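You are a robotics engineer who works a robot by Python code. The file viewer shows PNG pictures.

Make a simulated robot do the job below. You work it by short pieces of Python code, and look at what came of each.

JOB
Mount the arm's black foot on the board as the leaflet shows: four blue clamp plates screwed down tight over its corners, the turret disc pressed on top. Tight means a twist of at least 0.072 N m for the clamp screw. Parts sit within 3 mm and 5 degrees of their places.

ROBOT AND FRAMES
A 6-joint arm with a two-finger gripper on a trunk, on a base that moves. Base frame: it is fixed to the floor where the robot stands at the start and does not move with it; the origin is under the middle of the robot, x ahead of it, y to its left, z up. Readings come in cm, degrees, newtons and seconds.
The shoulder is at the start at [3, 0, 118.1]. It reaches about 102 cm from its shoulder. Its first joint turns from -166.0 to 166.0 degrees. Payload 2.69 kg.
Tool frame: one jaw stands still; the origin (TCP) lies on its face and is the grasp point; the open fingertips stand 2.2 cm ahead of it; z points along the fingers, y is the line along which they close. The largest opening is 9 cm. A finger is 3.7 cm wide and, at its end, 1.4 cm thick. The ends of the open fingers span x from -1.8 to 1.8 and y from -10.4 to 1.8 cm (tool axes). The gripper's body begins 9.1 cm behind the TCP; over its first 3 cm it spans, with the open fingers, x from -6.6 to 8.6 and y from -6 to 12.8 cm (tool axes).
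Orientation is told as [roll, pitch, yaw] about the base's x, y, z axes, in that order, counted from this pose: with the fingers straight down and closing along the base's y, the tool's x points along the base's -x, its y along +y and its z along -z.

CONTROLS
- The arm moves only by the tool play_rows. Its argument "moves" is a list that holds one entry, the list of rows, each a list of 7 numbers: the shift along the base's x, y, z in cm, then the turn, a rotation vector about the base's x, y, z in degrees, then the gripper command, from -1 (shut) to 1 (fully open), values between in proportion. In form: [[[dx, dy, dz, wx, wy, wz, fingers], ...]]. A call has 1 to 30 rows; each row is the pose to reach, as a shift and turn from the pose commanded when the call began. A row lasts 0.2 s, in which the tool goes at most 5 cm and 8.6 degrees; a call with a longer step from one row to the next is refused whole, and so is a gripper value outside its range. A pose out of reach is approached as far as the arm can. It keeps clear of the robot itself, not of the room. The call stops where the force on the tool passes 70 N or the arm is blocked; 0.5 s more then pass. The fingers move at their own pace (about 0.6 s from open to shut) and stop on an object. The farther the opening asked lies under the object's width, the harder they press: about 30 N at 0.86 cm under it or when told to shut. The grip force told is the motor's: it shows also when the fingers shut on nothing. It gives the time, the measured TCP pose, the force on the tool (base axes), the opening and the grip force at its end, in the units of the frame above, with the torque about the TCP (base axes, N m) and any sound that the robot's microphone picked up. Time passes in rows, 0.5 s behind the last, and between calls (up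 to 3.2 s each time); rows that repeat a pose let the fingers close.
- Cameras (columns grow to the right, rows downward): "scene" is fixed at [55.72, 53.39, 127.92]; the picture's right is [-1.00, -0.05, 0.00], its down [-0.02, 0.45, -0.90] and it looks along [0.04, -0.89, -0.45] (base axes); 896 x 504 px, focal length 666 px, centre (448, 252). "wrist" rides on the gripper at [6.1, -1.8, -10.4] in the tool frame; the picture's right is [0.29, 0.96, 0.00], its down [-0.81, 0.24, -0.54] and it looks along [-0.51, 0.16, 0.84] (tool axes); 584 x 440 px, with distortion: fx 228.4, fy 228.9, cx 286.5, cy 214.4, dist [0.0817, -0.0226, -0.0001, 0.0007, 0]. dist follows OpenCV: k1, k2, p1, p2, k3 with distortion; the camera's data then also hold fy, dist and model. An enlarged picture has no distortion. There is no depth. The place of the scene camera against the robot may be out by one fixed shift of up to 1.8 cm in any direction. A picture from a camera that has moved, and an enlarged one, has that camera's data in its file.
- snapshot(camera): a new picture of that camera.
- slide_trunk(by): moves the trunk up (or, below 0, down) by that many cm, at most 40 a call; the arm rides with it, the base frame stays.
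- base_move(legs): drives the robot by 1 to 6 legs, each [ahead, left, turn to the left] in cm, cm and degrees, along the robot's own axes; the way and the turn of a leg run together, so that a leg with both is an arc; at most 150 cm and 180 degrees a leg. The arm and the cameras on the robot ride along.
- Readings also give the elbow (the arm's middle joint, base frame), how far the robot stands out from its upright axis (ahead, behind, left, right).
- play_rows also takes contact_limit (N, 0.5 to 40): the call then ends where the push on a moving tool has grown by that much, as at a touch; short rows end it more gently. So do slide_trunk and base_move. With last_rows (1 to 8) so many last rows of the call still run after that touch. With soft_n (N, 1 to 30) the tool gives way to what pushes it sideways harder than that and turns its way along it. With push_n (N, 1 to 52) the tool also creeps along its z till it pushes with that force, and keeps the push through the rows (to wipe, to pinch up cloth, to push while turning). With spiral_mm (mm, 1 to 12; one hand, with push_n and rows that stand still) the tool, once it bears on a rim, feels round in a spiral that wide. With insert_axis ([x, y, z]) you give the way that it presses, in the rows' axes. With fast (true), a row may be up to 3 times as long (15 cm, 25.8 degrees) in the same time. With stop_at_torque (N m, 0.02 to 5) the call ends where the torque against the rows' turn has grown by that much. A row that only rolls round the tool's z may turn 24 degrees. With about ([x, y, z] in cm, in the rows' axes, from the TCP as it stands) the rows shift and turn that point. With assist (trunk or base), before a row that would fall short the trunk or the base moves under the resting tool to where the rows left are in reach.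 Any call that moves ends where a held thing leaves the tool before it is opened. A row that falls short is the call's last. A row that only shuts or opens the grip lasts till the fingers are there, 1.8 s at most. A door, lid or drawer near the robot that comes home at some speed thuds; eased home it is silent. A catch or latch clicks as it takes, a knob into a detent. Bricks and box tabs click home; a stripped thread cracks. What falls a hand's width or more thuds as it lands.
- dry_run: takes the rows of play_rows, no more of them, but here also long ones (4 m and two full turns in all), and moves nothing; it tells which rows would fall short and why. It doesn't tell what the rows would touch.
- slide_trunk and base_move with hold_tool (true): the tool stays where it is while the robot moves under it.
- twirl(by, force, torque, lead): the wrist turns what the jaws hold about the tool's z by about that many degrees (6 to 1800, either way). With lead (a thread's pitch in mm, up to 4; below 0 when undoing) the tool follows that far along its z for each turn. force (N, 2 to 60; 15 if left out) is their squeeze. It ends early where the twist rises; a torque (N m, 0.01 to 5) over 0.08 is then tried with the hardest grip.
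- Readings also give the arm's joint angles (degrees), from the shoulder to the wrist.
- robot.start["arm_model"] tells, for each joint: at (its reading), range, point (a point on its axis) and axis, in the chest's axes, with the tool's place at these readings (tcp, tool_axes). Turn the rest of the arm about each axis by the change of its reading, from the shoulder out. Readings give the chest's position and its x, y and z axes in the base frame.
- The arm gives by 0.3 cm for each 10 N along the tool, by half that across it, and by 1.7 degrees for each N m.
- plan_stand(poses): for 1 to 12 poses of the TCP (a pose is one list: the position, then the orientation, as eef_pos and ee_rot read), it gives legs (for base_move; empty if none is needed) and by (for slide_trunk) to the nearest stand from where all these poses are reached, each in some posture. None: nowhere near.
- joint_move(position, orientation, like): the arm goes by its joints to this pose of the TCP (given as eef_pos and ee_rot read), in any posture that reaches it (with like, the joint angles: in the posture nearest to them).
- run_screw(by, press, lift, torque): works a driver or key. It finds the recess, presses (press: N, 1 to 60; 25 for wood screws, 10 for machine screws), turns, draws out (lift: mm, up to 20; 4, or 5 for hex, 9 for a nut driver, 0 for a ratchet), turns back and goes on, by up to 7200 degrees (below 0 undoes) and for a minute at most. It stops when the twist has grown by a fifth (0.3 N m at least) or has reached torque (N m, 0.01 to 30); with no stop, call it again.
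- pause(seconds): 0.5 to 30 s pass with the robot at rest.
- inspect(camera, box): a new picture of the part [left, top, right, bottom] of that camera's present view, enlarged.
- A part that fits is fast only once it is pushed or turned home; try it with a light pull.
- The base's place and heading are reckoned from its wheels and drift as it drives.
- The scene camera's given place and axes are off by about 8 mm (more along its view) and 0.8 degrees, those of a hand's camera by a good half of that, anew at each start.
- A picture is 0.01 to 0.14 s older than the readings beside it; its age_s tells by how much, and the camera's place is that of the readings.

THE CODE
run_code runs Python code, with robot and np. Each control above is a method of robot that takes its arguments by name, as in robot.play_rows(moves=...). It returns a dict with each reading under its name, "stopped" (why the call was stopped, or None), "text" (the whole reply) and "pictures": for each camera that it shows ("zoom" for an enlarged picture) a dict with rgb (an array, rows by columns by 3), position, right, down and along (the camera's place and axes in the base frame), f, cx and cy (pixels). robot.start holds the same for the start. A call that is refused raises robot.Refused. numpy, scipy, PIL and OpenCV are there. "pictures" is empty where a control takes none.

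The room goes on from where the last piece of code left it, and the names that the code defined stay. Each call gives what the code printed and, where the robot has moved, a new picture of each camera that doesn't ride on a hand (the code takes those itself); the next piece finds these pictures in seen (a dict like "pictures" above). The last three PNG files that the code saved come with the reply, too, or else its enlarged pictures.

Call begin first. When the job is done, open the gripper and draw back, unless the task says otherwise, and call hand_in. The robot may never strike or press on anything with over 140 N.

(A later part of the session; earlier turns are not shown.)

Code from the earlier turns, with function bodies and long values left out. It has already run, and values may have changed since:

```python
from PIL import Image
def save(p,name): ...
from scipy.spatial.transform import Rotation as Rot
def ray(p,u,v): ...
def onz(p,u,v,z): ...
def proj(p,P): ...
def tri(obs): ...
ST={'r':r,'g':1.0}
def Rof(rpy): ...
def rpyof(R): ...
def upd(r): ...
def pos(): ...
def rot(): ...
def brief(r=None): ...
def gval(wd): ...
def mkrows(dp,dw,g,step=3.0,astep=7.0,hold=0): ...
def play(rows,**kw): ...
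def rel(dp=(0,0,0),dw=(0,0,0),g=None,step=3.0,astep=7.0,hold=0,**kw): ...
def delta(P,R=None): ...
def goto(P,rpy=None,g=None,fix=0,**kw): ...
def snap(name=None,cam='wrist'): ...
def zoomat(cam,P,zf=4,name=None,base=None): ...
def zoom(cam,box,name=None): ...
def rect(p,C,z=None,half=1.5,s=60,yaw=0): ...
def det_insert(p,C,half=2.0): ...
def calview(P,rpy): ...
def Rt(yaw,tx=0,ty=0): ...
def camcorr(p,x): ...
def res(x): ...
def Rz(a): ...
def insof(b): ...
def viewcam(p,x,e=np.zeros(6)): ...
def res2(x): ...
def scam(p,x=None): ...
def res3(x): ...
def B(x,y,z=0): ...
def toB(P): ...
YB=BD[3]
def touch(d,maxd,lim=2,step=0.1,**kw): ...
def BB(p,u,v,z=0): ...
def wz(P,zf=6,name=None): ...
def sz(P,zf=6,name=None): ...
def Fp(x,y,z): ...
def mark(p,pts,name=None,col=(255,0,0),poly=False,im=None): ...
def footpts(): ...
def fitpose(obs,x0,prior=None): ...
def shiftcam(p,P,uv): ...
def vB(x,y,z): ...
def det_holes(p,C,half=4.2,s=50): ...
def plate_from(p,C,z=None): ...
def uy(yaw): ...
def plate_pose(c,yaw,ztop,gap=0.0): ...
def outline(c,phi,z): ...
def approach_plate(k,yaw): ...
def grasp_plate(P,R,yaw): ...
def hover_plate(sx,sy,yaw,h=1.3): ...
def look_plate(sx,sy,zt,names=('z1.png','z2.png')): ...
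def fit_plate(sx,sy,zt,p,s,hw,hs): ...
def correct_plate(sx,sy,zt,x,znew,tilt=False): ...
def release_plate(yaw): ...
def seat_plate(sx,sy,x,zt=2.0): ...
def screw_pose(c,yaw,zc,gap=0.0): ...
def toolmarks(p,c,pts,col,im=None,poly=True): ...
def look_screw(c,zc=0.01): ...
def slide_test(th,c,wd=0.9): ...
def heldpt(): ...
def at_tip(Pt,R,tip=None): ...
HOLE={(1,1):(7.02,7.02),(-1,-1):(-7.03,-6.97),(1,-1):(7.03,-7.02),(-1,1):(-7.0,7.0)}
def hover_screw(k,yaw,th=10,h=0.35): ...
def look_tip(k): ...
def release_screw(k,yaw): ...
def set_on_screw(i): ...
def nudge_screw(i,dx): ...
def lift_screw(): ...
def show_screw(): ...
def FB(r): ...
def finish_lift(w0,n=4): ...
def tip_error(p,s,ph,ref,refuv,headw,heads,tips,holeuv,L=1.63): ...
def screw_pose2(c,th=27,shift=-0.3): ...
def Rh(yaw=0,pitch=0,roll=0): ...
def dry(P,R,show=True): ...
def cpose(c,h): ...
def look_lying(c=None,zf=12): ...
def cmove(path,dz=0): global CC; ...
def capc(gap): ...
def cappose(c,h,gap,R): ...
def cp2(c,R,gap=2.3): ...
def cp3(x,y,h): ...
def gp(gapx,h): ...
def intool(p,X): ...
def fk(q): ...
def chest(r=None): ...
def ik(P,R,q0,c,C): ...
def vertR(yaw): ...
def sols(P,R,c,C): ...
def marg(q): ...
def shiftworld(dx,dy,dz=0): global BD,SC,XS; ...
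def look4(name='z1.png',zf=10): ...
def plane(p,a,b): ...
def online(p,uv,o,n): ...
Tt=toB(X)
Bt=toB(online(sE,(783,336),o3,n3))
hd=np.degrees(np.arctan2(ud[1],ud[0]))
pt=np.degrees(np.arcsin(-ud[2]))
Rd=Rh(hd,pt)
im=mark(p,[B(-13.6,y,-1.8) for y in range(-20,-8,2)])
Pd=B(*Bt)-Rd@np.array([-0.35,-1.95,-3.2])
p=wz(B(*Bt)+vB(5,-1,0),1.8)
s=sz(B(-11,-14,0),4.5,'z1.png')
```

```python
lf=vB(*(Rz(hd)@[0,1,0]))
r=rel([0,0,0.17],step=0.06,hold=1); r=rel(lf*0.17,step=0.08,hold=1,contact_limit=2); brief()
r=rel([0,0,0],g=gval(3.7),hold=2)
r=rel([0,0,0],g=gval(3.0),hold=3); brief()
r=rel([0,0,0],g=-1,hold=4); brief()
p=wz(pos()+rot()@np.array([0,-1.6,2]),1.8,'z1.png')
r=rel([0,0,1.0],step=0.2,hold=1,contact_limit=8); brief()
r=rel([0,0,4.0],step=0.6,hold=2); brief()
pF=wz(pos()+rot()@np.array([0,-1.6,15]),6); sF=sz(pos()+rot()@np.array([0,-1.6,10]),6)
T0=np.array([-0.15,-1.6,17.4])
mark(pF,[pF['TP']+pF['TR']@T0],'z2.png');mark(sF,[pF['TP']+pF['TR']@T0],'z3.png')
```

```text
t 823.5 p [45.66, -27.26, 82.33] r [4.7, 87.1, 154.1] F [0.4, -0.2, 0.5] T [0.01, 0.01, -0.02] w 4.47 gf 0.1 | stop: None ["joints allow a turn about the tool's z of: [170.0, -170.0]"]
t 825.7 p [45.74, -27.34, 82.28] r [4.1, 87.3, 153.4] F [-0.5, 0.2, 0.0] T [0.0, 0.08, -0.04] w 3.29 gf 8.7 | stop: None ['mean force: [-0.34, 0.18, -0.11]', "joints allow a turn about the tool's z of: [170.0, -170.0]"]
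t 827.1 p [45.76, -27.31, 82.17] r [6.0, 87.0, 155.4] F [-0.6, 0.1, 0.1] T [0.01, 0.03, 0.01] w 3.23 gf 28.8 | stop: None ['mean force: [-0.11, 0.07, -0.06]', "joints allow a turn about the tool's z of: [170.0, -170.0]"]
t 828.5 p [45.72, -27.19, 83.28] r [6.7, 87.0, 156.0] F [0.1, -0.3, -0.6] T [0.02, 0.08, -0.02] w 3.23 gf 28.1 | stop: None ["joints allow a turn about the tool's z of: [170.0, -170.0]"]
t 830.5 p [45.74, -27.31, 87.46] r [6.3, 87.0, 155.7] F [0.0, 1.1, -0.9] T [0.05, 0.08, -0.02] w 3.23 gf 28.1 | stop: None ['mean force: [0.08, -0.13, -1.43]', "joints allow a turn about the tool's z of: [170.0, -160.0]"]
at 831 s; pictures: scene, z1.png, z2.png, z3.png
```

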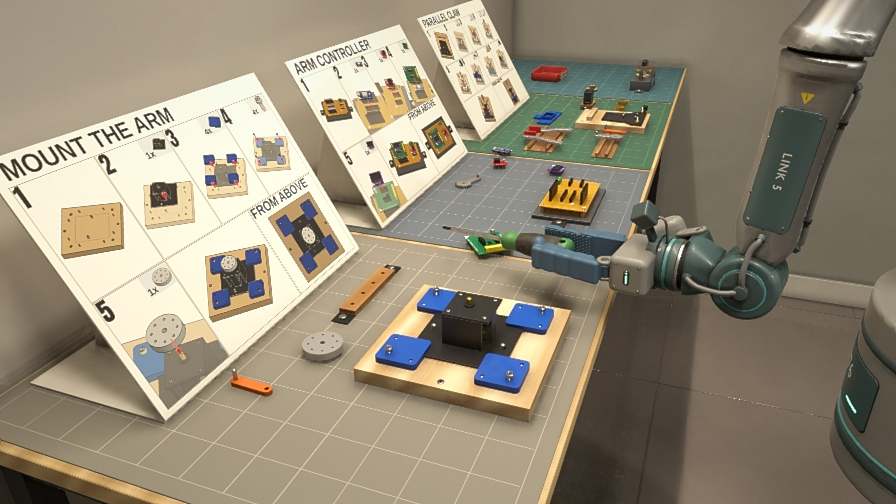

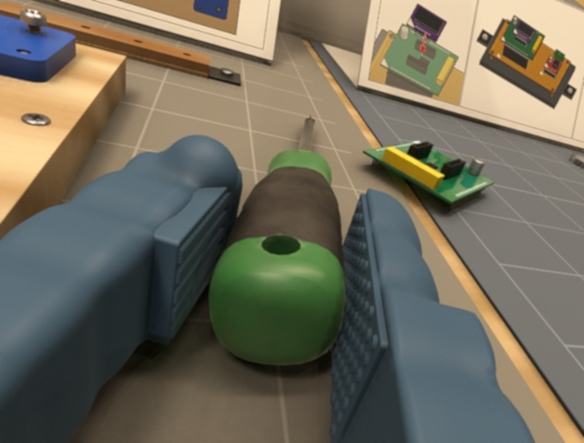

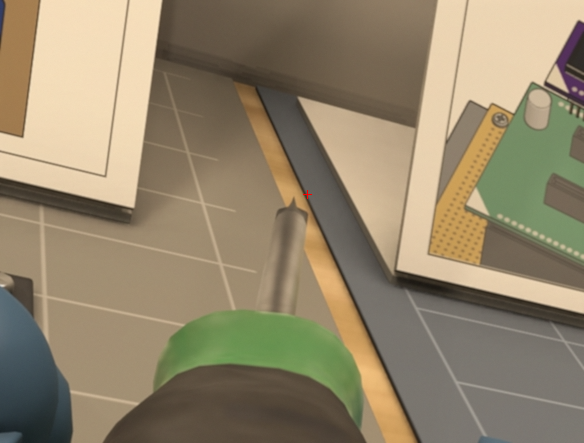

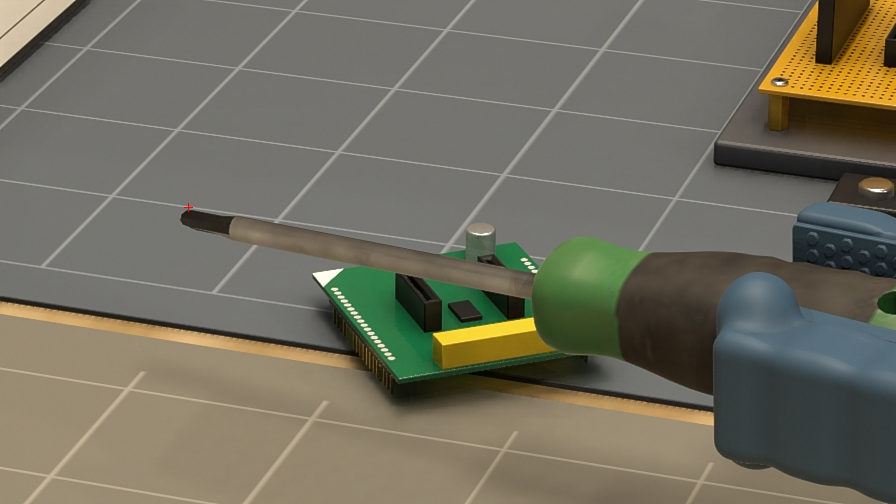

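```python
GRIP=dict(P=toB(np.array([45.76,-27.31,82.2])),hd=hd,pt=pt)
X,e=tri([(pF,294,200),(sF,180,217)]); TD=intool(pF,X); print('tip in tool',TD,e)
o4,n4=plane(pF,(293,205),(276,312))
for uv in [(180,217),(231,229),(535,288)]: print(intool(pF,online(sF,uv,o4,n4)))
c0,C0=chest()
Rv=Rof([0,0,YB+25]); Pv=B(-8,-12,33)
P1=pos()+[0,0,24]
qa=[q for q in sols(P1,rot(),c0,C0) if q[5]>0][0]; print(qa)
qb,e,ok=ik(Pv,Rv,[-20,20,0,90,0,70,0],c0,C0); print(qb,e,ok)
for t in np.linspace(0,1,9):
    a,b,pts=fk(qa+(qb-qa)*t); print(round(t,2),toB(c0+C0@a),'tip',toB(c0+C0@(a+b@TD)),'wrist',toB(c0+C0@pts[5]))
```

```text
tip in tool [-0.354 -1.803 17.517] [0.006, 0.006]
[-0.36  -1.804 17.517]
[-0.411 -1.779 16.036]
[-0.357 -1.674  7.629]
[ -30.337    5.067    0.     129.523 -124.796   56.299  -35.948]
[-19.944  23.174   0.     61.906   0.171  94.775  -4.966] 1.5029061162797256e-08 True
0.0 [ -6.126 -18.008  29.292] tip [ 11.315 -20.112  28.017] wrist [-29.306 -12.753  30.532]
0.12 [ -4.289 -22.306  31.731] tip [ 12.125 -28.589  30.573] wrist [-25.448 -11.555  33.505]
0.25 [ -3.848 -25.73   32.64 ] tip [ 10.602 -35.525  30.293] wrist [-21.862 -10.702  36.652]
0.38 [ -4.319 -27.639  32.306] tip [  7.584 -39.751  27.631] wrist [-18.588 -10.184  39.934]
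0.5 [ -5.215 -27.659  31.262] tip [  3.949 -40.538  23.491] wrist [-15.662  -9.989  43.307]
0.62 [ -6.144 -25.729  30.188] tip [  0.424 -37.703  19.066] wrist [-13.116 -10.098  46.727]
0.75 [ -6.894 -22.102  29.779] tip [ -2.558 -31.623  15.609] wrist [-10.978 -10.488  50.147]
0.88 [ -7.453 -17.297  30.605] tip [ -4.919 -23.156  14.189] wrist [ -9.267 -11.133  53.522]
1.0 [ -7.997 -11.999  33.004] tip [ -6.915 -13.484  15.486] wrist [ -7.998 -12.006  56.804]
at 831 s; pictures: none, as the robot has not moved
```

```python
r=rel([0,0,8],step=1.5); 
r=upd(robot.slide_trunk(by=16)); brief(); print(toB(pos()))
qb,e,ok=ik(Pv,Rv,[-20,20,0,90,0,70,0],*chest()); print(qb,e,ok)
qa=np.array(ST['r']['joint angles']); c0,C0=chest()
print('lowest tip',min(toB(c0+C0@(lambda a,b,_:a+b@TD)(*fk(qa+(qb-qa)*t)))[2] for t in np.linspace(0,1,21)))
try:
    r=upd(robot.joint_move(position=[float(x) for x in Pv],orientation=[float(x) for x in rpyof(Rv)],like=[float(x) for x in qb])); print(r['text'])
except robot.Refused as e: print('refused',e)
pG=wz(pos()+rot()@np.array([0,-1.6,15]),6); mark(pG,[pG['TP']+pG['TR']@TD],'z2.png')
```

```text
t 834.7 p [45.86, -27.21, 111.19] r [6.5, 87.1, 155.9] F [0.1, -0.2, -0.8] T [0.04, 0.08, 0.01] w 3.23 gf 28.2 | stop: None 
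[ -6.045 -17.877  29.018]
[-20.049  23.793   0.     85.288   0.179  70.789  -4.932] 1.9680347389003216e-10 True
lowest tip 13.423292894095283
time_s: 838.7
eef_pos: [45.84, -20.99, 115.08]
ee_rot: [0.1, -0.1, 7.1]
wrist_force: [-1.1, -0.3, -0.8]
ft_torque: [0.04, 0.01, 0.01]
grip_width: 3.23
grip_force: 28.3
joint angles: [-20.5, 23.5, 0.0, 85.8, 0.0, 70.5, -4.4]
elbow: [9.01, -22.7, 147.65]
trunk travel left (down, up): [-19.1, 34.9]
robot x, y, heading: [-13.9, -22.54, -18.0]
stands out: [61.5, 27.0, 35.0, 27.0]
chest position: [-13.63, -22.79, 112.02]
chest axes: [[0.9523, -0.3052, -0.003], [0.3052, 0.9523, -0.001], [0.0031, 0.0, 1.0]]
at 839 s; pictures: scene, z2.png
```

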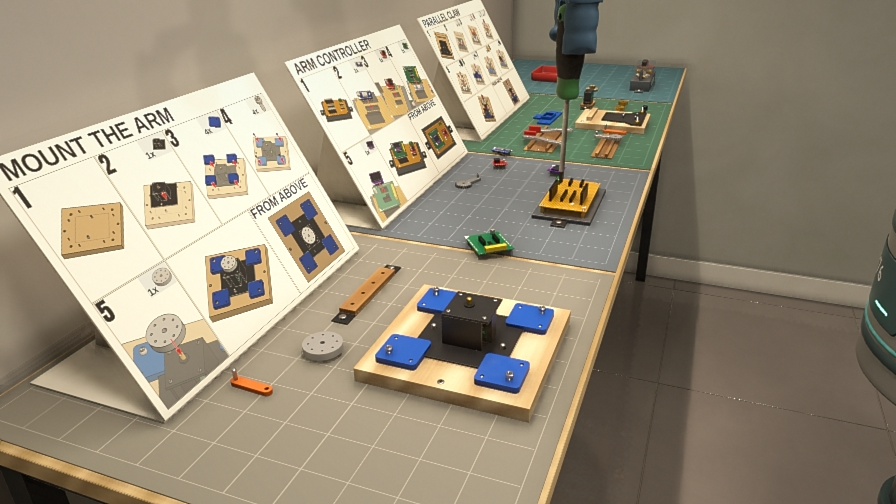

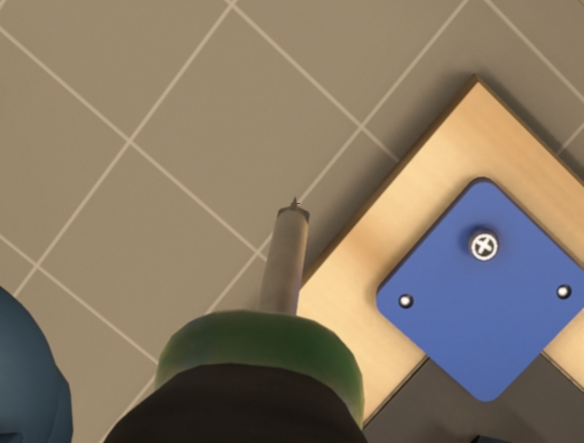

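```python
r=upd(robot.base_move(legs=[[7,3,0]])); brief(); print(r['robot x, y, heading'] if 'robot x, y, heading' in r else '')
def tipto(x,y,z,R=None,**kw):
    R=Rv if R is None else R
    return goto(B(x,y,z)-R@TD,R,**kw)
r=tipto(-7,-9.5,8,step=1.5,hold=2); brief()
ims=[];OBS=[]
for k in [(-1,-1),(1,-1),(-1,1)]:
    C=B(5.8*k[0],5.8*k[1],0.8); p=wz(C,6); hs,im=det_holes(p,C); ims.append(im)
    print(k,[(np.round(BB(p,*uv,0.8)[:2],3).tolist(),round(d,2)) for uv,d in hs])
Image.fromarray(np.hstack(ims)).save('z1.png')
p=snap('z2.png')
```

```text
t 840.1 p [53.57, -20.28, 115.03] r [0.1, 0.0, 7.1] F [0.1, 0.0, -1.4] T [-0.01, 0.04, -0.01] w 3.23 gf 28.3 | stop: None 
[-6.01, -21.83, -17.7]
t 842.0 p [46.83, -17.43, 107.8] r [0.1, -0.1, 7.1] F [0.1, 0.0, -0.5] T [0.01, 0.0, -0.02] w 3.23 gf 28.2 | stop: None ['mean force: [-0.11, -0.03, -0.81]', "joints allow a turn about the tool's z of: [170.0, -170.0]"]
(-1, -1) [([-7.198, -4.093], 0.49)]
(1, -1) []
(-1, 1) [([-7.185, 4.063], 0.49), ([-3.784, 7.473], 0.48)]
at 842 s; pictures: scene, z1.png, z2.png
```

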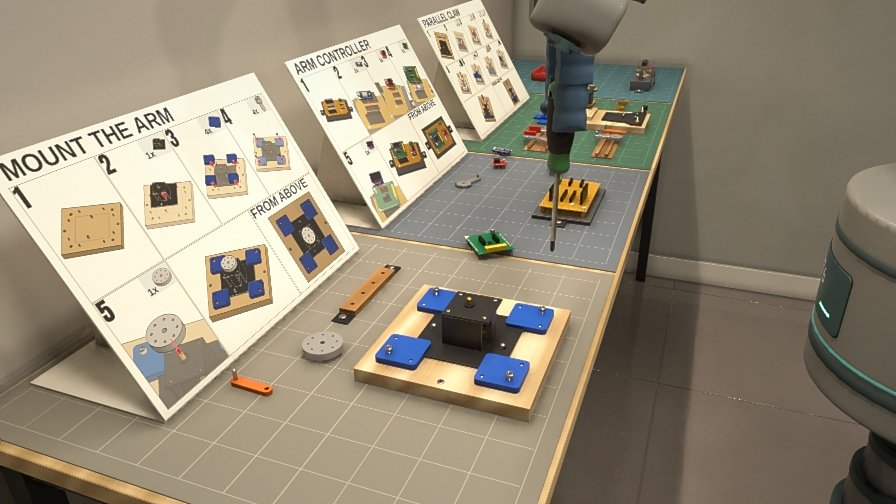

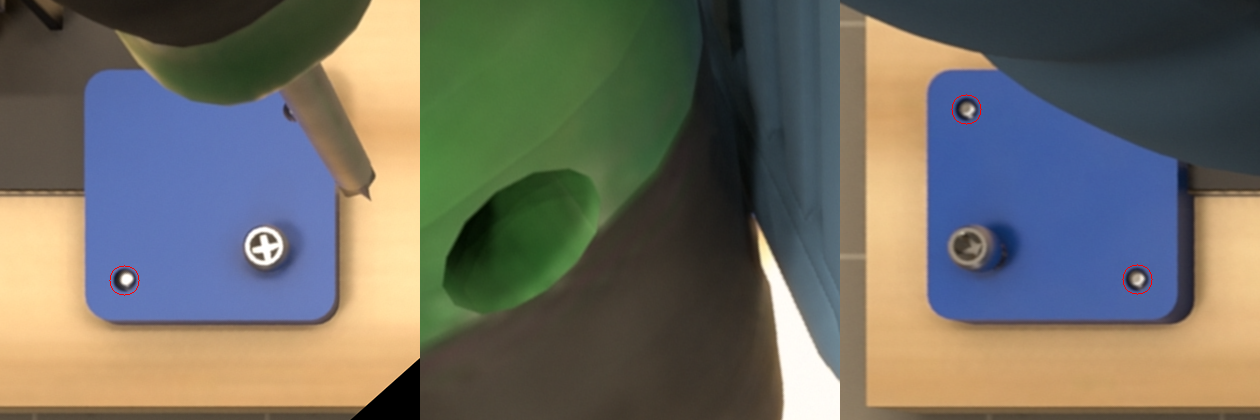

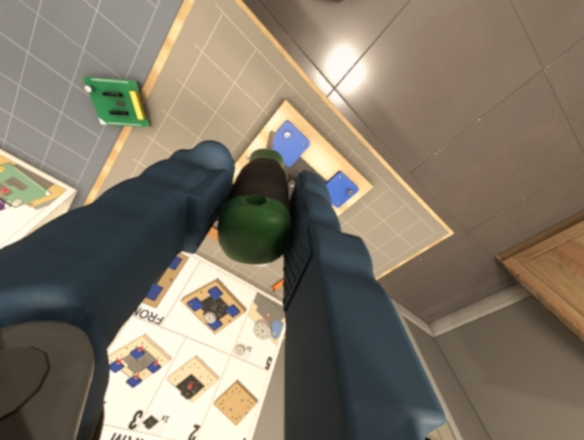

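```python
shiftworld(0.31,-0.02)
def aimlook(k,zh=1.6):
    c=HOLE[k]; p=wz(B(*c,zh),14); s=sz(B(*c,zh+0.3),14); tw=p['TP']+p['TR']@TD
    print('tip by arm',toB(tw)-np.r_[c,zh],'| wrist tip px',proj(p,tw)[0].round(1),'head px',proj(p,B(*c,zh))[0].round(1),'| scene tip px',proj(s,tw)[0].round(1),'head px',proj(s,B(*c,zh))[0].round(1))
    im=mark(p,[tw],col=(0,255,0)); mark(p,[B(*c,zh)],'z1.png',im=im)
    im=mark(s,[tw],col=(0,255,0)); mark(s,[B(*c,zh)],'z2.png',im=im)
    return p,s
k=(-1,-1)
r=tipto(*HOLE[k],4,step=1.0,hold=1); r=tipto(*HOLE[k],2.4,step=0.4,hold=2,contact_limit=3); brief()
p,s=aimlook(k)
```

```text
t 845.0 p [47.99, -14.75, 102.02] r [-0.2, 0.2, 7.4] F [-0.3, 0.0, -1.1] T [0.0, 0.0, -0.02] w 3.23 gf 28.0 | stop: None ['mean force: [-0.21, 0.11, -0.8]', "joints allow a turn about the tool's z of: [170.0, -170.0]"]
tip by arm [-0.071  0.013  0.792] | wrist tip px [317.7 231.8] head px [316. 216.] | scene tip px [453.5 203.6] head px [441.5 279.8]
at 845 s; pictures: scene, z1.png, z2.png
```

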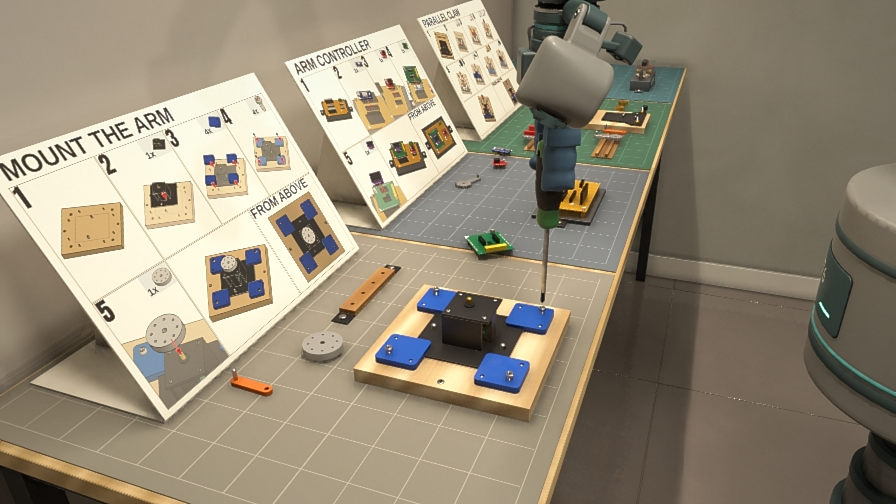

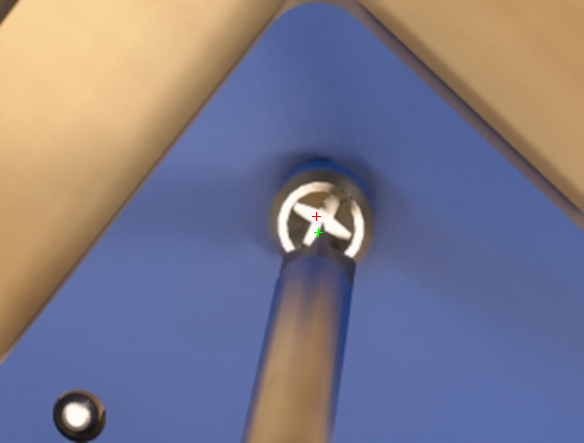

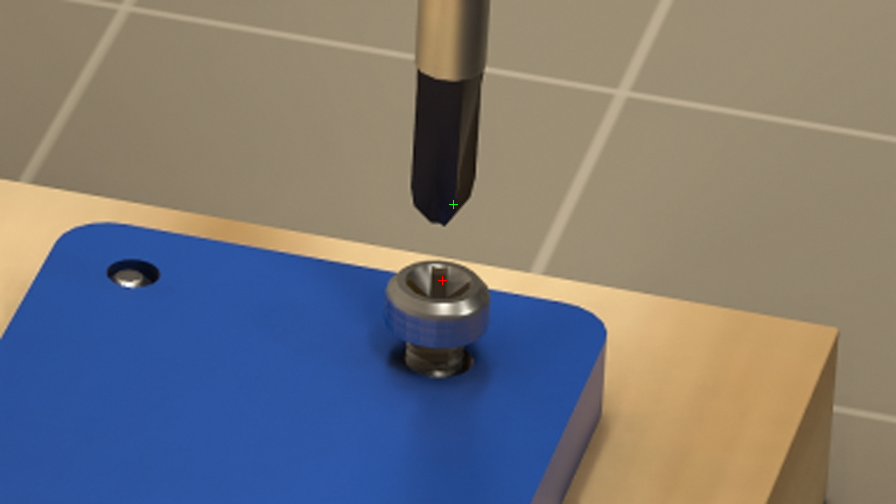

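```python
def tipoff(p,s,tw,hw,ts,hs):
    Hh,e1=tri([(p,*hw),(s,*hs)]); T,e2=tri([(p,*tw),(s,*ts)])
    print('head',toB(Hh),e1,'tip',toB(T),e2,'tip-head',toB(T)-toB(Hh),'tip in tool',intool(p,T)); return toB(T)-toB(Hh)
d=tipoff(p,s,(320,233),(321,221),(440,224),(438,280))
import inspect as _i
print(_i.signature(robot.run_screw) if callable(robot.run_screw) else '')
```

```text
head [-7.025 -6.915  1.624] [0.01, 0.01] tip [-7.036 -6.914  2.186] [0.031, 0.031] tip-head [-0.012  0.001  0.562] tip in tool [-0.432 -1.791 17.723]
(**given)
at 845 s; pictures: none, as the robot has not moved
```

```python
TD=np.array([-0.42,-1.79,17.68])
r=upd(robot.run_screw(by=2700,press=10,lift=4,torque=0.10)); print(r['text'])
p,s=aimlook(k,1.3)
```

```text
time_s: 904.0
eef_pos: [48.42, -16.64, 101.41]
ee_rot: [5.5, 0.4, -121.9]
wrist_force: [0.2, -0.2, -0.2]
ft_torque: [0.0, -0.05, -0.02]
grip_width: 3.23
grip_force: 27.7
joint angles: [-26.4, 23.5, 0.0, 109.2, -4.9, 42.8, 134.0]
elbow: [16.06, -20.04, 147.87]
trunk travel left (down, up): [-19.1, 34.9]
robot x, y, heading: [-6.03, -21.83, -17.7]
stands out: [62.4, 27.0, 31.1, 27.0]
chest position: [-6.0, -21.99, 112.12]
chest axes: [[0.9523, -0.3052, -0.0027], [0.3052, 0.9523, -0.0012], [0.0029, 0.0003, 1.0]]
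turned: 938.0
tip by arm [-0.237 -0.28   0.132] | wrist tip px [277.7 254.6] head px [306.  216.5] | scene tip px [475.1 257.3] head px [439.9 281.3]
at 904 s; pictures: scene, z1.png, z2.png
```

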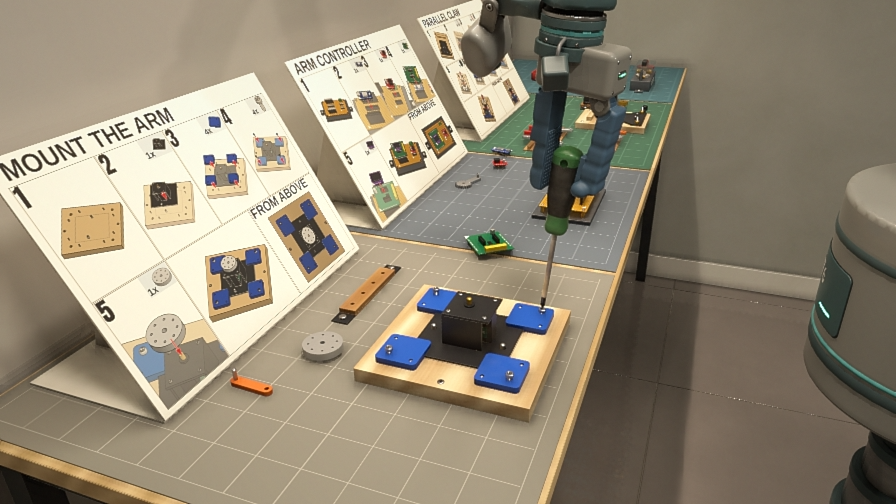

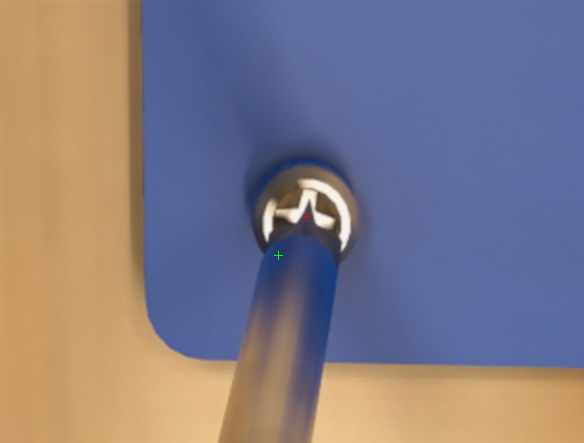

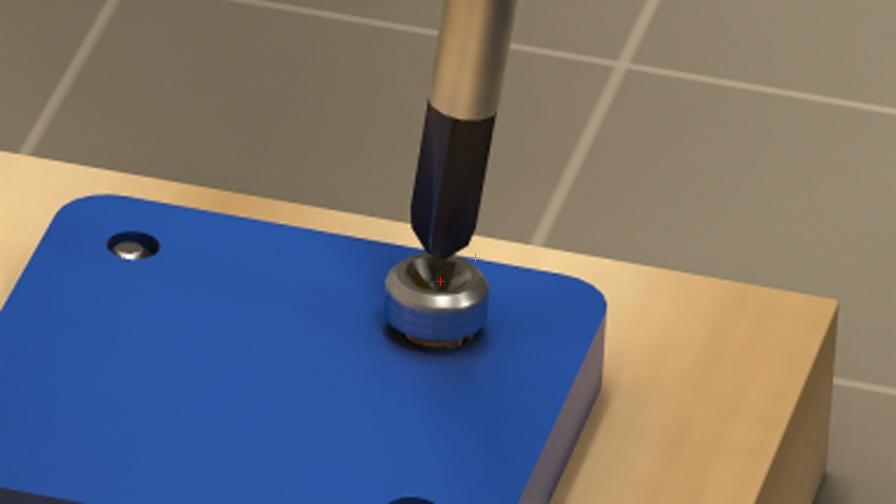

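```python
d=tipoff(p,s,(309,200),(307,220),(438,262),(437,272))
T,e=tri([(p,309,200),(s,438,262)]); TD=intool(p,T); print(TD)
r=rel([0,0,1.0],step=0.3,hold=1,contact_limit=4); brief()
def turn_about_tip(R,Pt=None,astep=7):
    """re-orient with the driver's tip kept on a straight line"""
    P0=pos();R0=rot();T0=P0+R0@TD; Pt=T0 if Pt is None else np.asarray(Pt)
    w=Rot.from_matrix(R@R0.T).as_rotvec(degrees=True); n=max(1,int(np.ceil(max(np.linalg.norm(w)/astep,np.linalg.norm(Pt-T0)/1.0))))
    assert n<=28
    rows=[]
    for i in range(1,n+1):
        f=i/n; Ri=Rot.from_rotvec(w*f,degrees=True).as_matrix()@R0
        rows.append(list(T0+(Pt-T0)*f-Ri@TD-P0)+list(w*f)+[ST['g']])
    return play(rows+[rows[-1]]*2)
r=turn_about_tip(Rv); brief()
r=tipto(*HOLE[k],2.0,step=0.3,hold=2,contact_limit=3); brief()
p,s=aimlook(k,1.38)
```

```text
head [-7.015 -6.975  1.387] [0.013, 0.013] tip [-7.039 -6.768  1.614] [0.012, 0.012] tip-head [-0.024  0.206  0.227] tip in tool [ 0.104 -1.669 17.512]
[ 0.104 -1.669 17.512]
t 905.3 p [48.44, -16.64, 102.41] r [5.5, 0.4, -121.9] F [-0.3, -0.8, -0.7] T [-0.01, -0.02, 0.03] w 3.23 gf 28.0 | stop: None ["joints allow a turn about the tool's z of: [40.0, -300.0]"]
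t 909.7 p [48.46, -14.89, 102.45] r [-0.1, 0.3, 7.1] F [0.4, -0.1, -0.1] T [0.02, 0.04, -0.01] w 3.23 gf 27.7 | stop: None ['mean force: [0.56, -0.4, -0.47]', "joints allow a turn about the tool's z of: [170.0, -170.0]"]
t 910.9 p [48.46, -14.85, 101.68] r [-0.2, -0.1, 7.7] F [0.2, 0.1, -1.5] T [-0.01, 0.0, -0.01] w 3.23 gf 27.9 | stop: None ['mean force: [-0.17, -0.23, -1.13]', "joints allow a turn about the tool's z of: [170.0, -170.0]"]
tip by arm [0.057 0.05  0.634] | wrist tip px [315.8 241.9] head px [319.2 215.7] | scene tip px [435.9 226.7] head px [440.3 287.5]
at 911 s; pictures: scene, z1.png, z2.png
```

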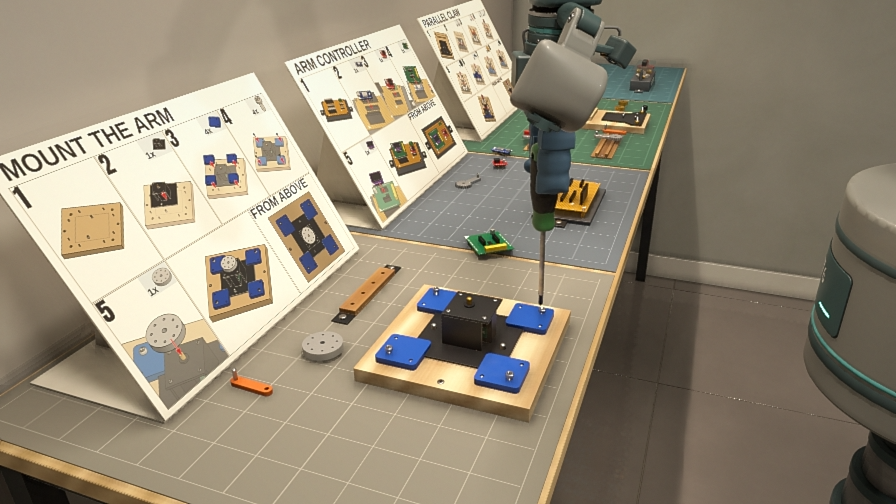

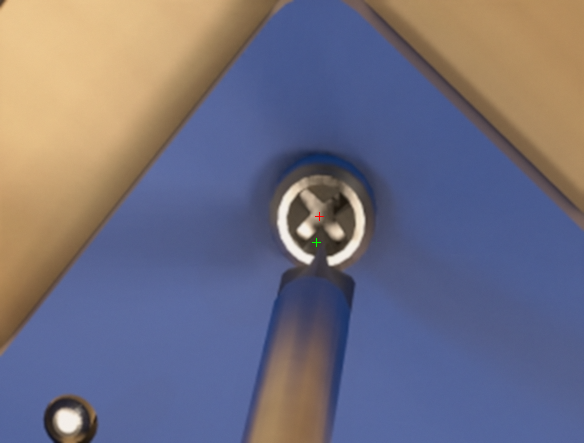

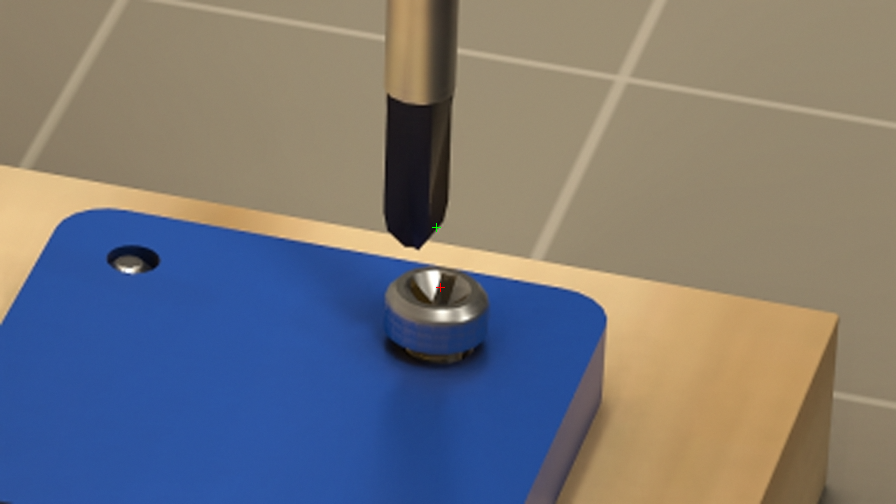

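```python
d=tipoff(p,s,(321,247),(322,220),(412,246),(437,287))
T,e=tri([(p,321,247),(s,412,246)]); TD=intool(p,T)
r=rel(vB(-d[0]*0.9,-d[1]*0.9,0.05),step=0.1,hold=2); brief()
p,s=aimlook(k,1.38)
```

```text
head [-7.018 -6.929  1.403] [0.006, 0.006] tip [-6.864 -6.831  1.822] [0.07, 0.07] tip-head [0.154 0.098 0.419] tip in tool [-0.032 -1.635 17.704]
t 911.8 p [48.28, -14.87, 101.66] r [-0.2, -0.1, 7.7] F [-0.5, 0.0, -0.8] T [0.01, 0.05, -0.02] w 3.23 gf 27.7 | stop: None ['mean force: [0.11, 0.46, -0.56]', "joints allow a turn about the tool's z of: [170.0, -170.0]"]
tip by arm [0.028 0.079 0.427] | wrist tip px [322.2 232. ] head px [319.5 211.5] | scene tip px [437.3 249.3] head px [440.3 287.5]
at 912 s; pictures: scene, z1.png, z2.png
```

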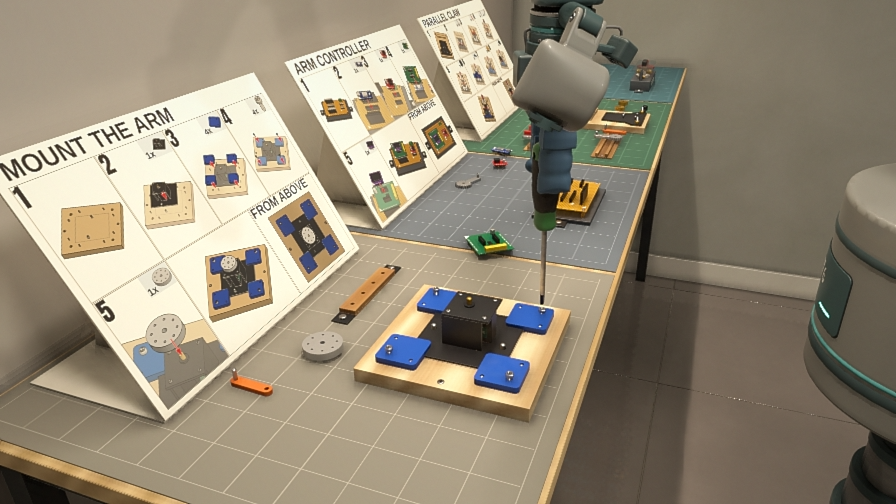

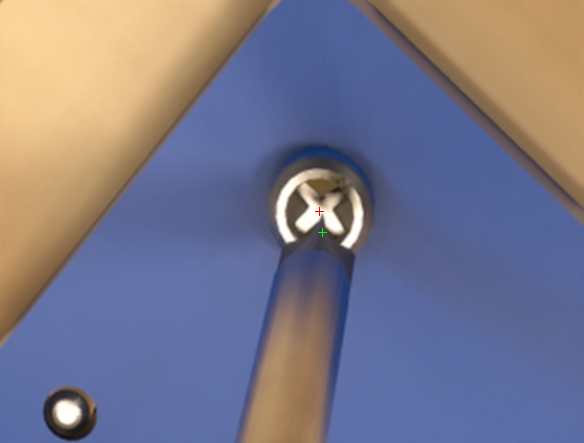

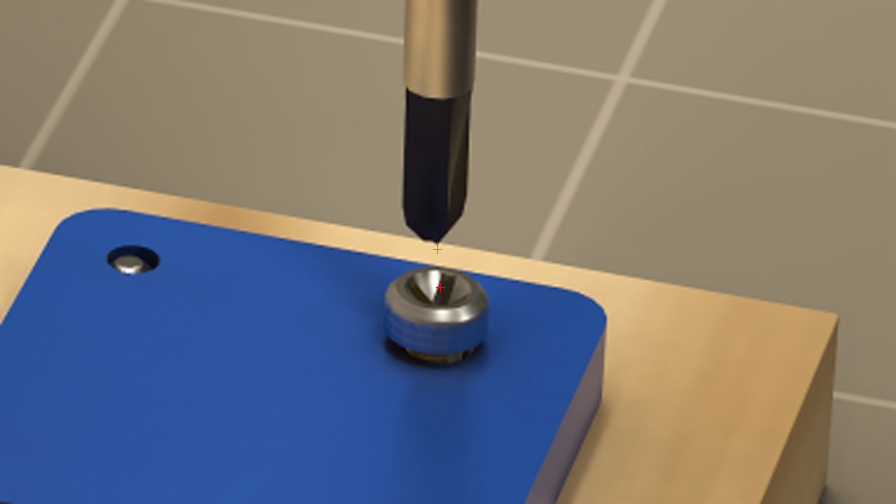

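```python
r=upd(robot.run_screw(by=1800,press=10,lift=4,torque=0.10)); print(r['text'])
p,s=aimlook(k,1.2)
```

```text
time_s: 963.9
eef_pos: [48.56, -16.6, 101.32]
ee_rot: [5.4, -0.3, -118.7]
wrist_force: [0.8, 1.0, -0.6]
ft_torque: [-0.02, 0.02, -0.01]
grip_width: 3.18
grip_force: 27.6
joint angles: [-26.6, 23.9, 0.0, 108.8, -5.3, 43.2, 131.2]
elbow: [16.52, -20.33, 147.6]
trunk travel left (down, up): [-19.1, 34.9]
robot x, y, heading: [-6.03, -21.83, -17.7]
stands out: [62.8, 27.0, 31.2, 27.0]
chest position: [-6.0, -22.0, 112.13]
chest axes: [[0.9523, -0.3052, -0.0027], [0.3052, 0.9523, -0.0011], [0.0029, 0.0003, 1.0]]
turned: 768.0
tip by arm [-0.024 -0.138  0.155] | wrist tip px [315.2 220.2] head px [318.4 197.8] | scene tip px [446.7 254.6] head px [439.4 277.2]
at 964 s; pictures: scene, z1.png, z2.png
```

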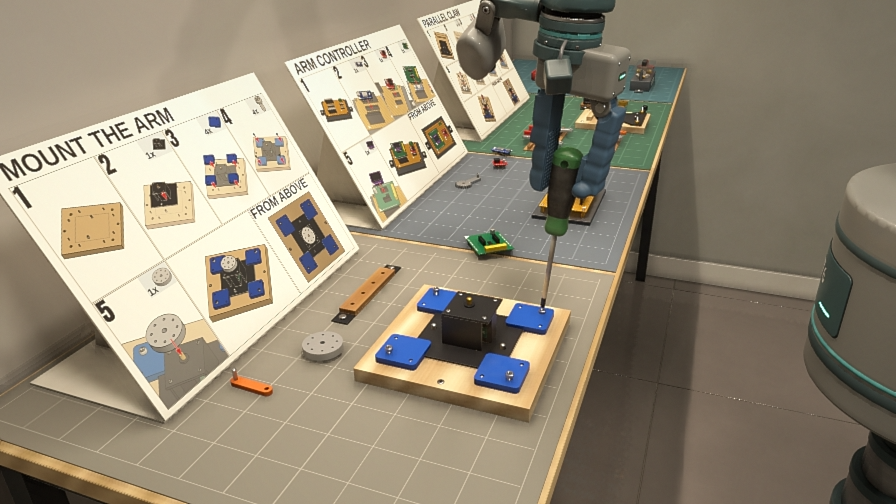

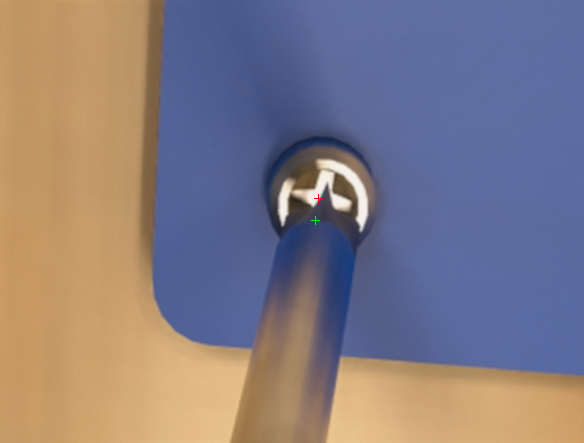

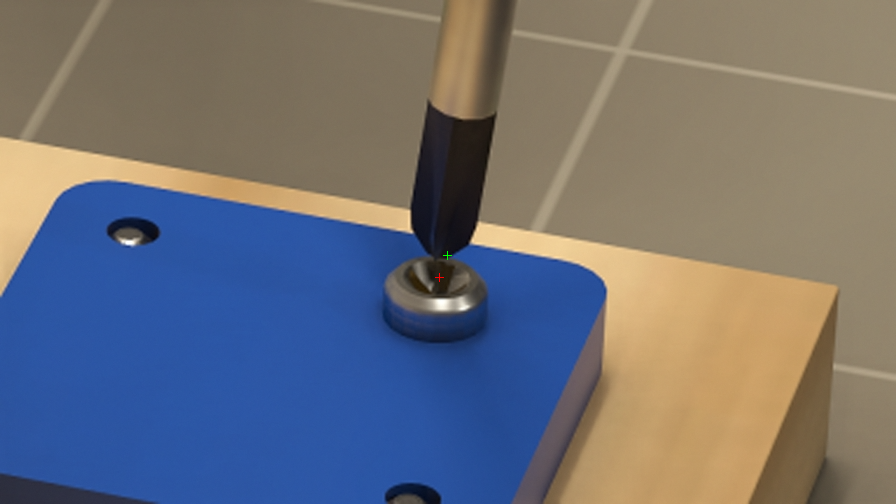

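```python
print({kk:v for kk,v in r.items() if kk not in ('text','pictures')})
def reaim(k,zh):
    r=rel([0,0,1.0],step=0.3,hold=1,contact_limit=4)
    r=turn_about_tip(Rv)
    r=tipto(*HOLE[k],zh+0.55,step=0.3,hold=2,contact_limit=3); brief()
    return aimlook(k,zh)
p,s=reaim(k,1.2)
```

```text
{'stopped': None, 'time_s': 963.9, 'eef_pos': [48.56, -16.6, 101.32], 'ee_rot': [5.4, -0.3, -118.7], 'wrist_force': [0.8, 1.0, -0.6], 'ft_torque': [-0.02, 0.02, -0.01], 'grip_width': 3.18, 'grip_force': 27.6, 'joint angles': [-26.6, 23.9, 0.0, 108.8, -5.3, 43.2, 131.2], 'elbow': [16.52, -20.33, 147.6], 'trunk travel left (down, up)': [-19.1, 34.9], 'robot x, y, heading': [-6.03, -21.83, -17.7], 'stands out': [62.8, 27.0, 31.2, 27.0], 'chest position': [-6.0, -22.0, 112.13], 'chest axes': [[0.9523, -0.3052, -0.0027], [0.3052, 0.9523, -0.0011], [0.0029, 0.0003, 1.0]], 'turned': 768.0}
t 970.6 p [48.2, -14.92, 101.54] r [-0.3, 0.3, 7.2] F [0.7, 1.0, -0.8] T [0.03, -0.01, 0.0] w 3.18 gf 27.4 | stop: None ['mean force: [-0.12, -0.13, -1.22]', "joints allow a turn about the tool's z of: [170.0, -170.0]"]
tip by arm [-0.128 -0.079  0.452] | wrist tip px [333.  194.9] head px [332.7 201.9] | scene tip px [458.4 230.8] head px [439.4 277.2]
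at 971 s; pictures: scene, z1.png, z2.png
```

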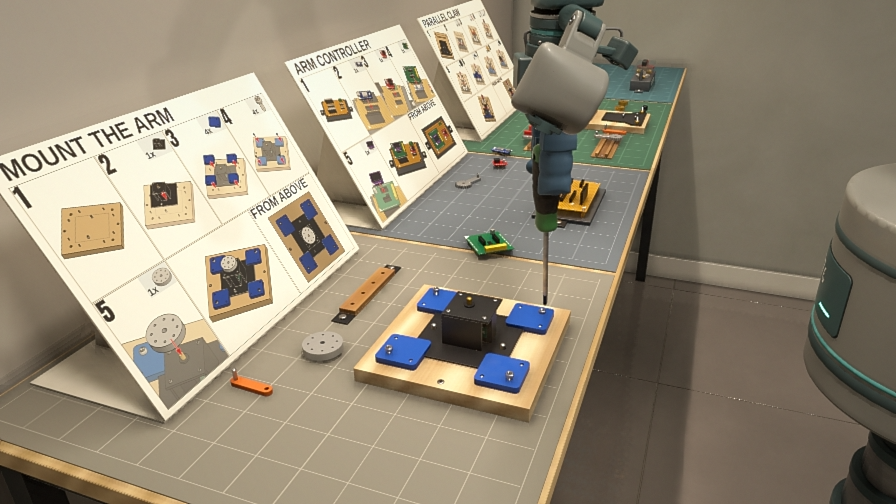

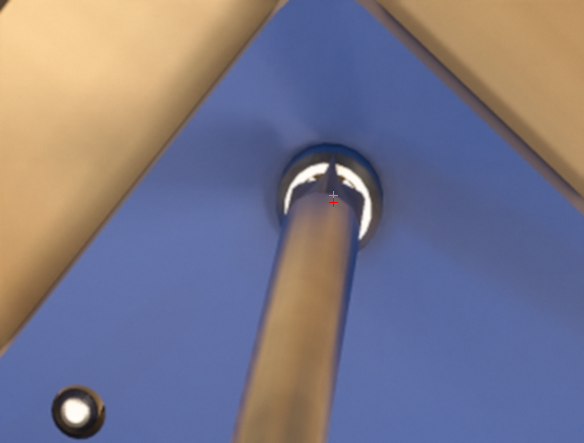

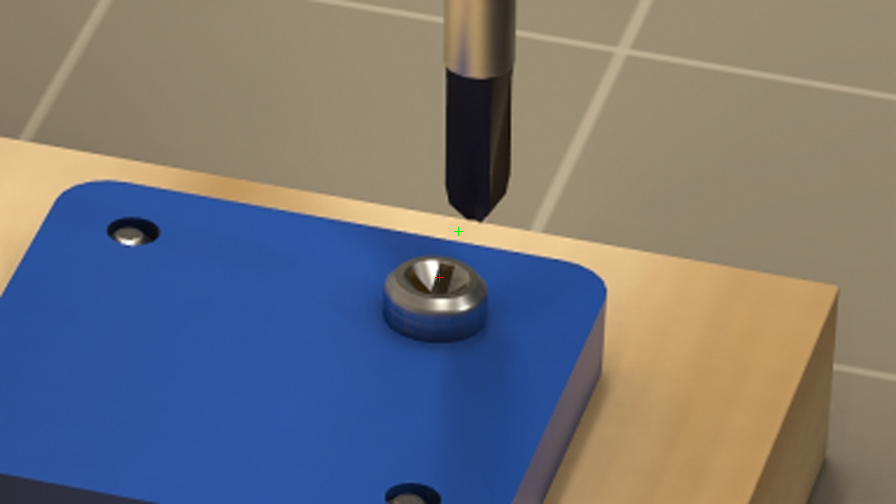

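```python
def fixaim(k,zh,tw,hw,ts,hs,h=0.5,gain=0.9):
    global TD
    d=tipoff(p,s,tw,hw,ts,hs); T,e=tri([(p,*tw),(s,*ts)]); TD=intool(p,T)
    r=rel(vB(-d[0]*gain,-d[1]*gain,(h-d[2])*0.8),step=0.1,hold=2); brief()
    return aimlook(k,zh)
p,s=fixaim(k,1.2,(332,173),(331,202),(477,221),(436,276))
```

```text
head [-7.009 -6.977  1.199] [0.008, 0.008] tip [-7.293 -7.17   1.709] [0.0, 0.0] tip-head [-0.284 -0.193  0.509] tip in tool [ 0.141 -1.687 17.649]
t 972.1 p [48.54, -14.83, 101.6] r [-0.3, 0.3, 7.3] F [-0.2, 0.4, -0.7] T [-0.01, -0.01, -0.01] w 3.18 gf 27.1 | stop: None ['mean force: [0.02, 0.05, -0.86]', "joints allow a turn about the tool's z of: [170.0, -170.0]"]
tip by arm [-0.135  0.009  0.589] | wrist tip px [327.  224.2] head px [318.8 221.3] | scene tip px [457.5 222.5] head px [439.4 277.2]
at 972 s; pictures: scene, z1.png, z2.png
```

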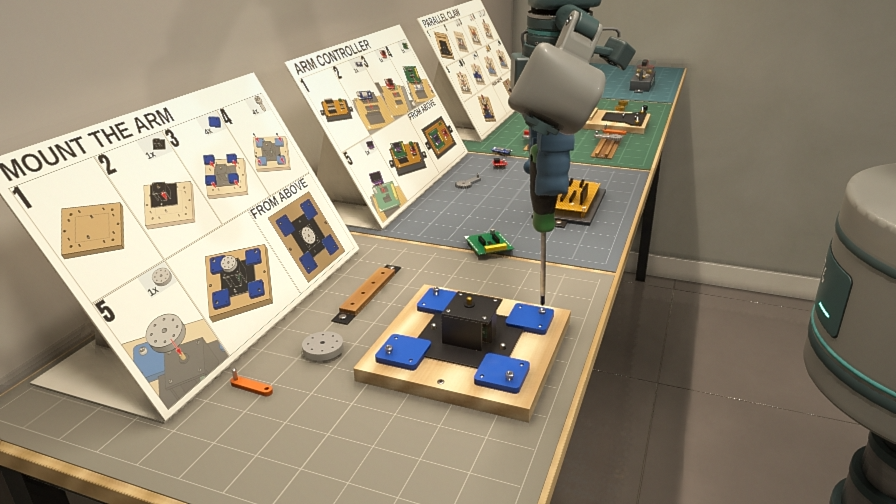

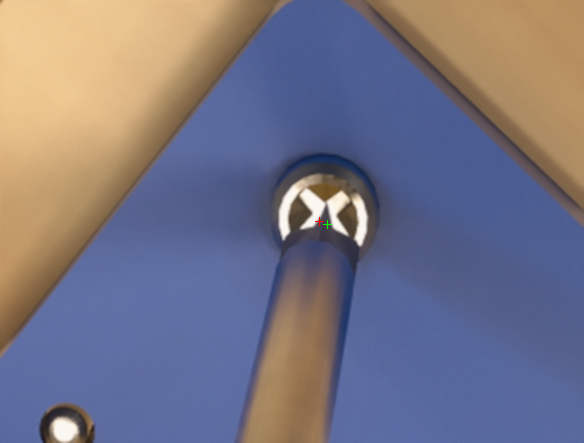

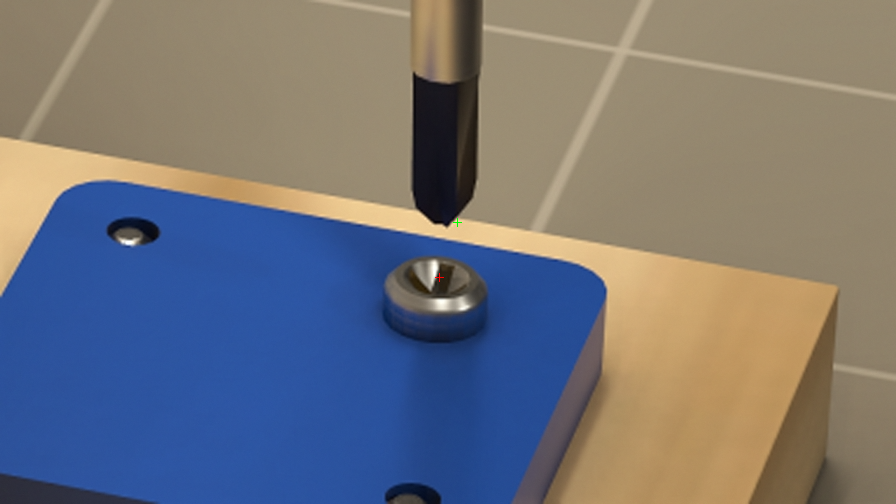

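```python
r=upd(robot.run_screw(by=360,press=10,lift=4,torque=0.10)); print(r['text'])
p,s=aimlook(k,1.2)
```

```text
time_s: 990.3
eef_pos: [48.41, -16.62, 100.62]
ee_rot: [5.3, -0.5, -121.1]
wrist_force: [0.1, -0.7, -0.6]
ft_torque: [0.06, 0.02, 0.01]
grip_width: 3.18
grip_force: 27.5
joint angles: [-26.5, 24.4, 0.0, 109.0, -5.6, 42.8, 133.8]
elbow: [16.72, -20.03, 147.48]
trunk travel left (down, up): [-19.1, 34.9]
robot x, y, heading: [-6.03, -21.83, -17.7]
stands out: [62.6, 27.0, 31.1, 27.0]
chest position: [-6.0, -22.0, 112.12]
chest axes: [[0.9523, -0.3052, -0.0027], [0.3052, 0.9523, -0.0011], [0.003, 0.0002, 1.0]]
turned: 65.0
stopped: the twist has grown
tip by arm [-0.104 -0.09  -0.412] | wrist tip px [292.  203.4] head px [307.5 205.2] | scene tip px [451.3 314.5] head px [439.4 277.2]
at 990 s; pictures: scene, z1.png, z2.png
```

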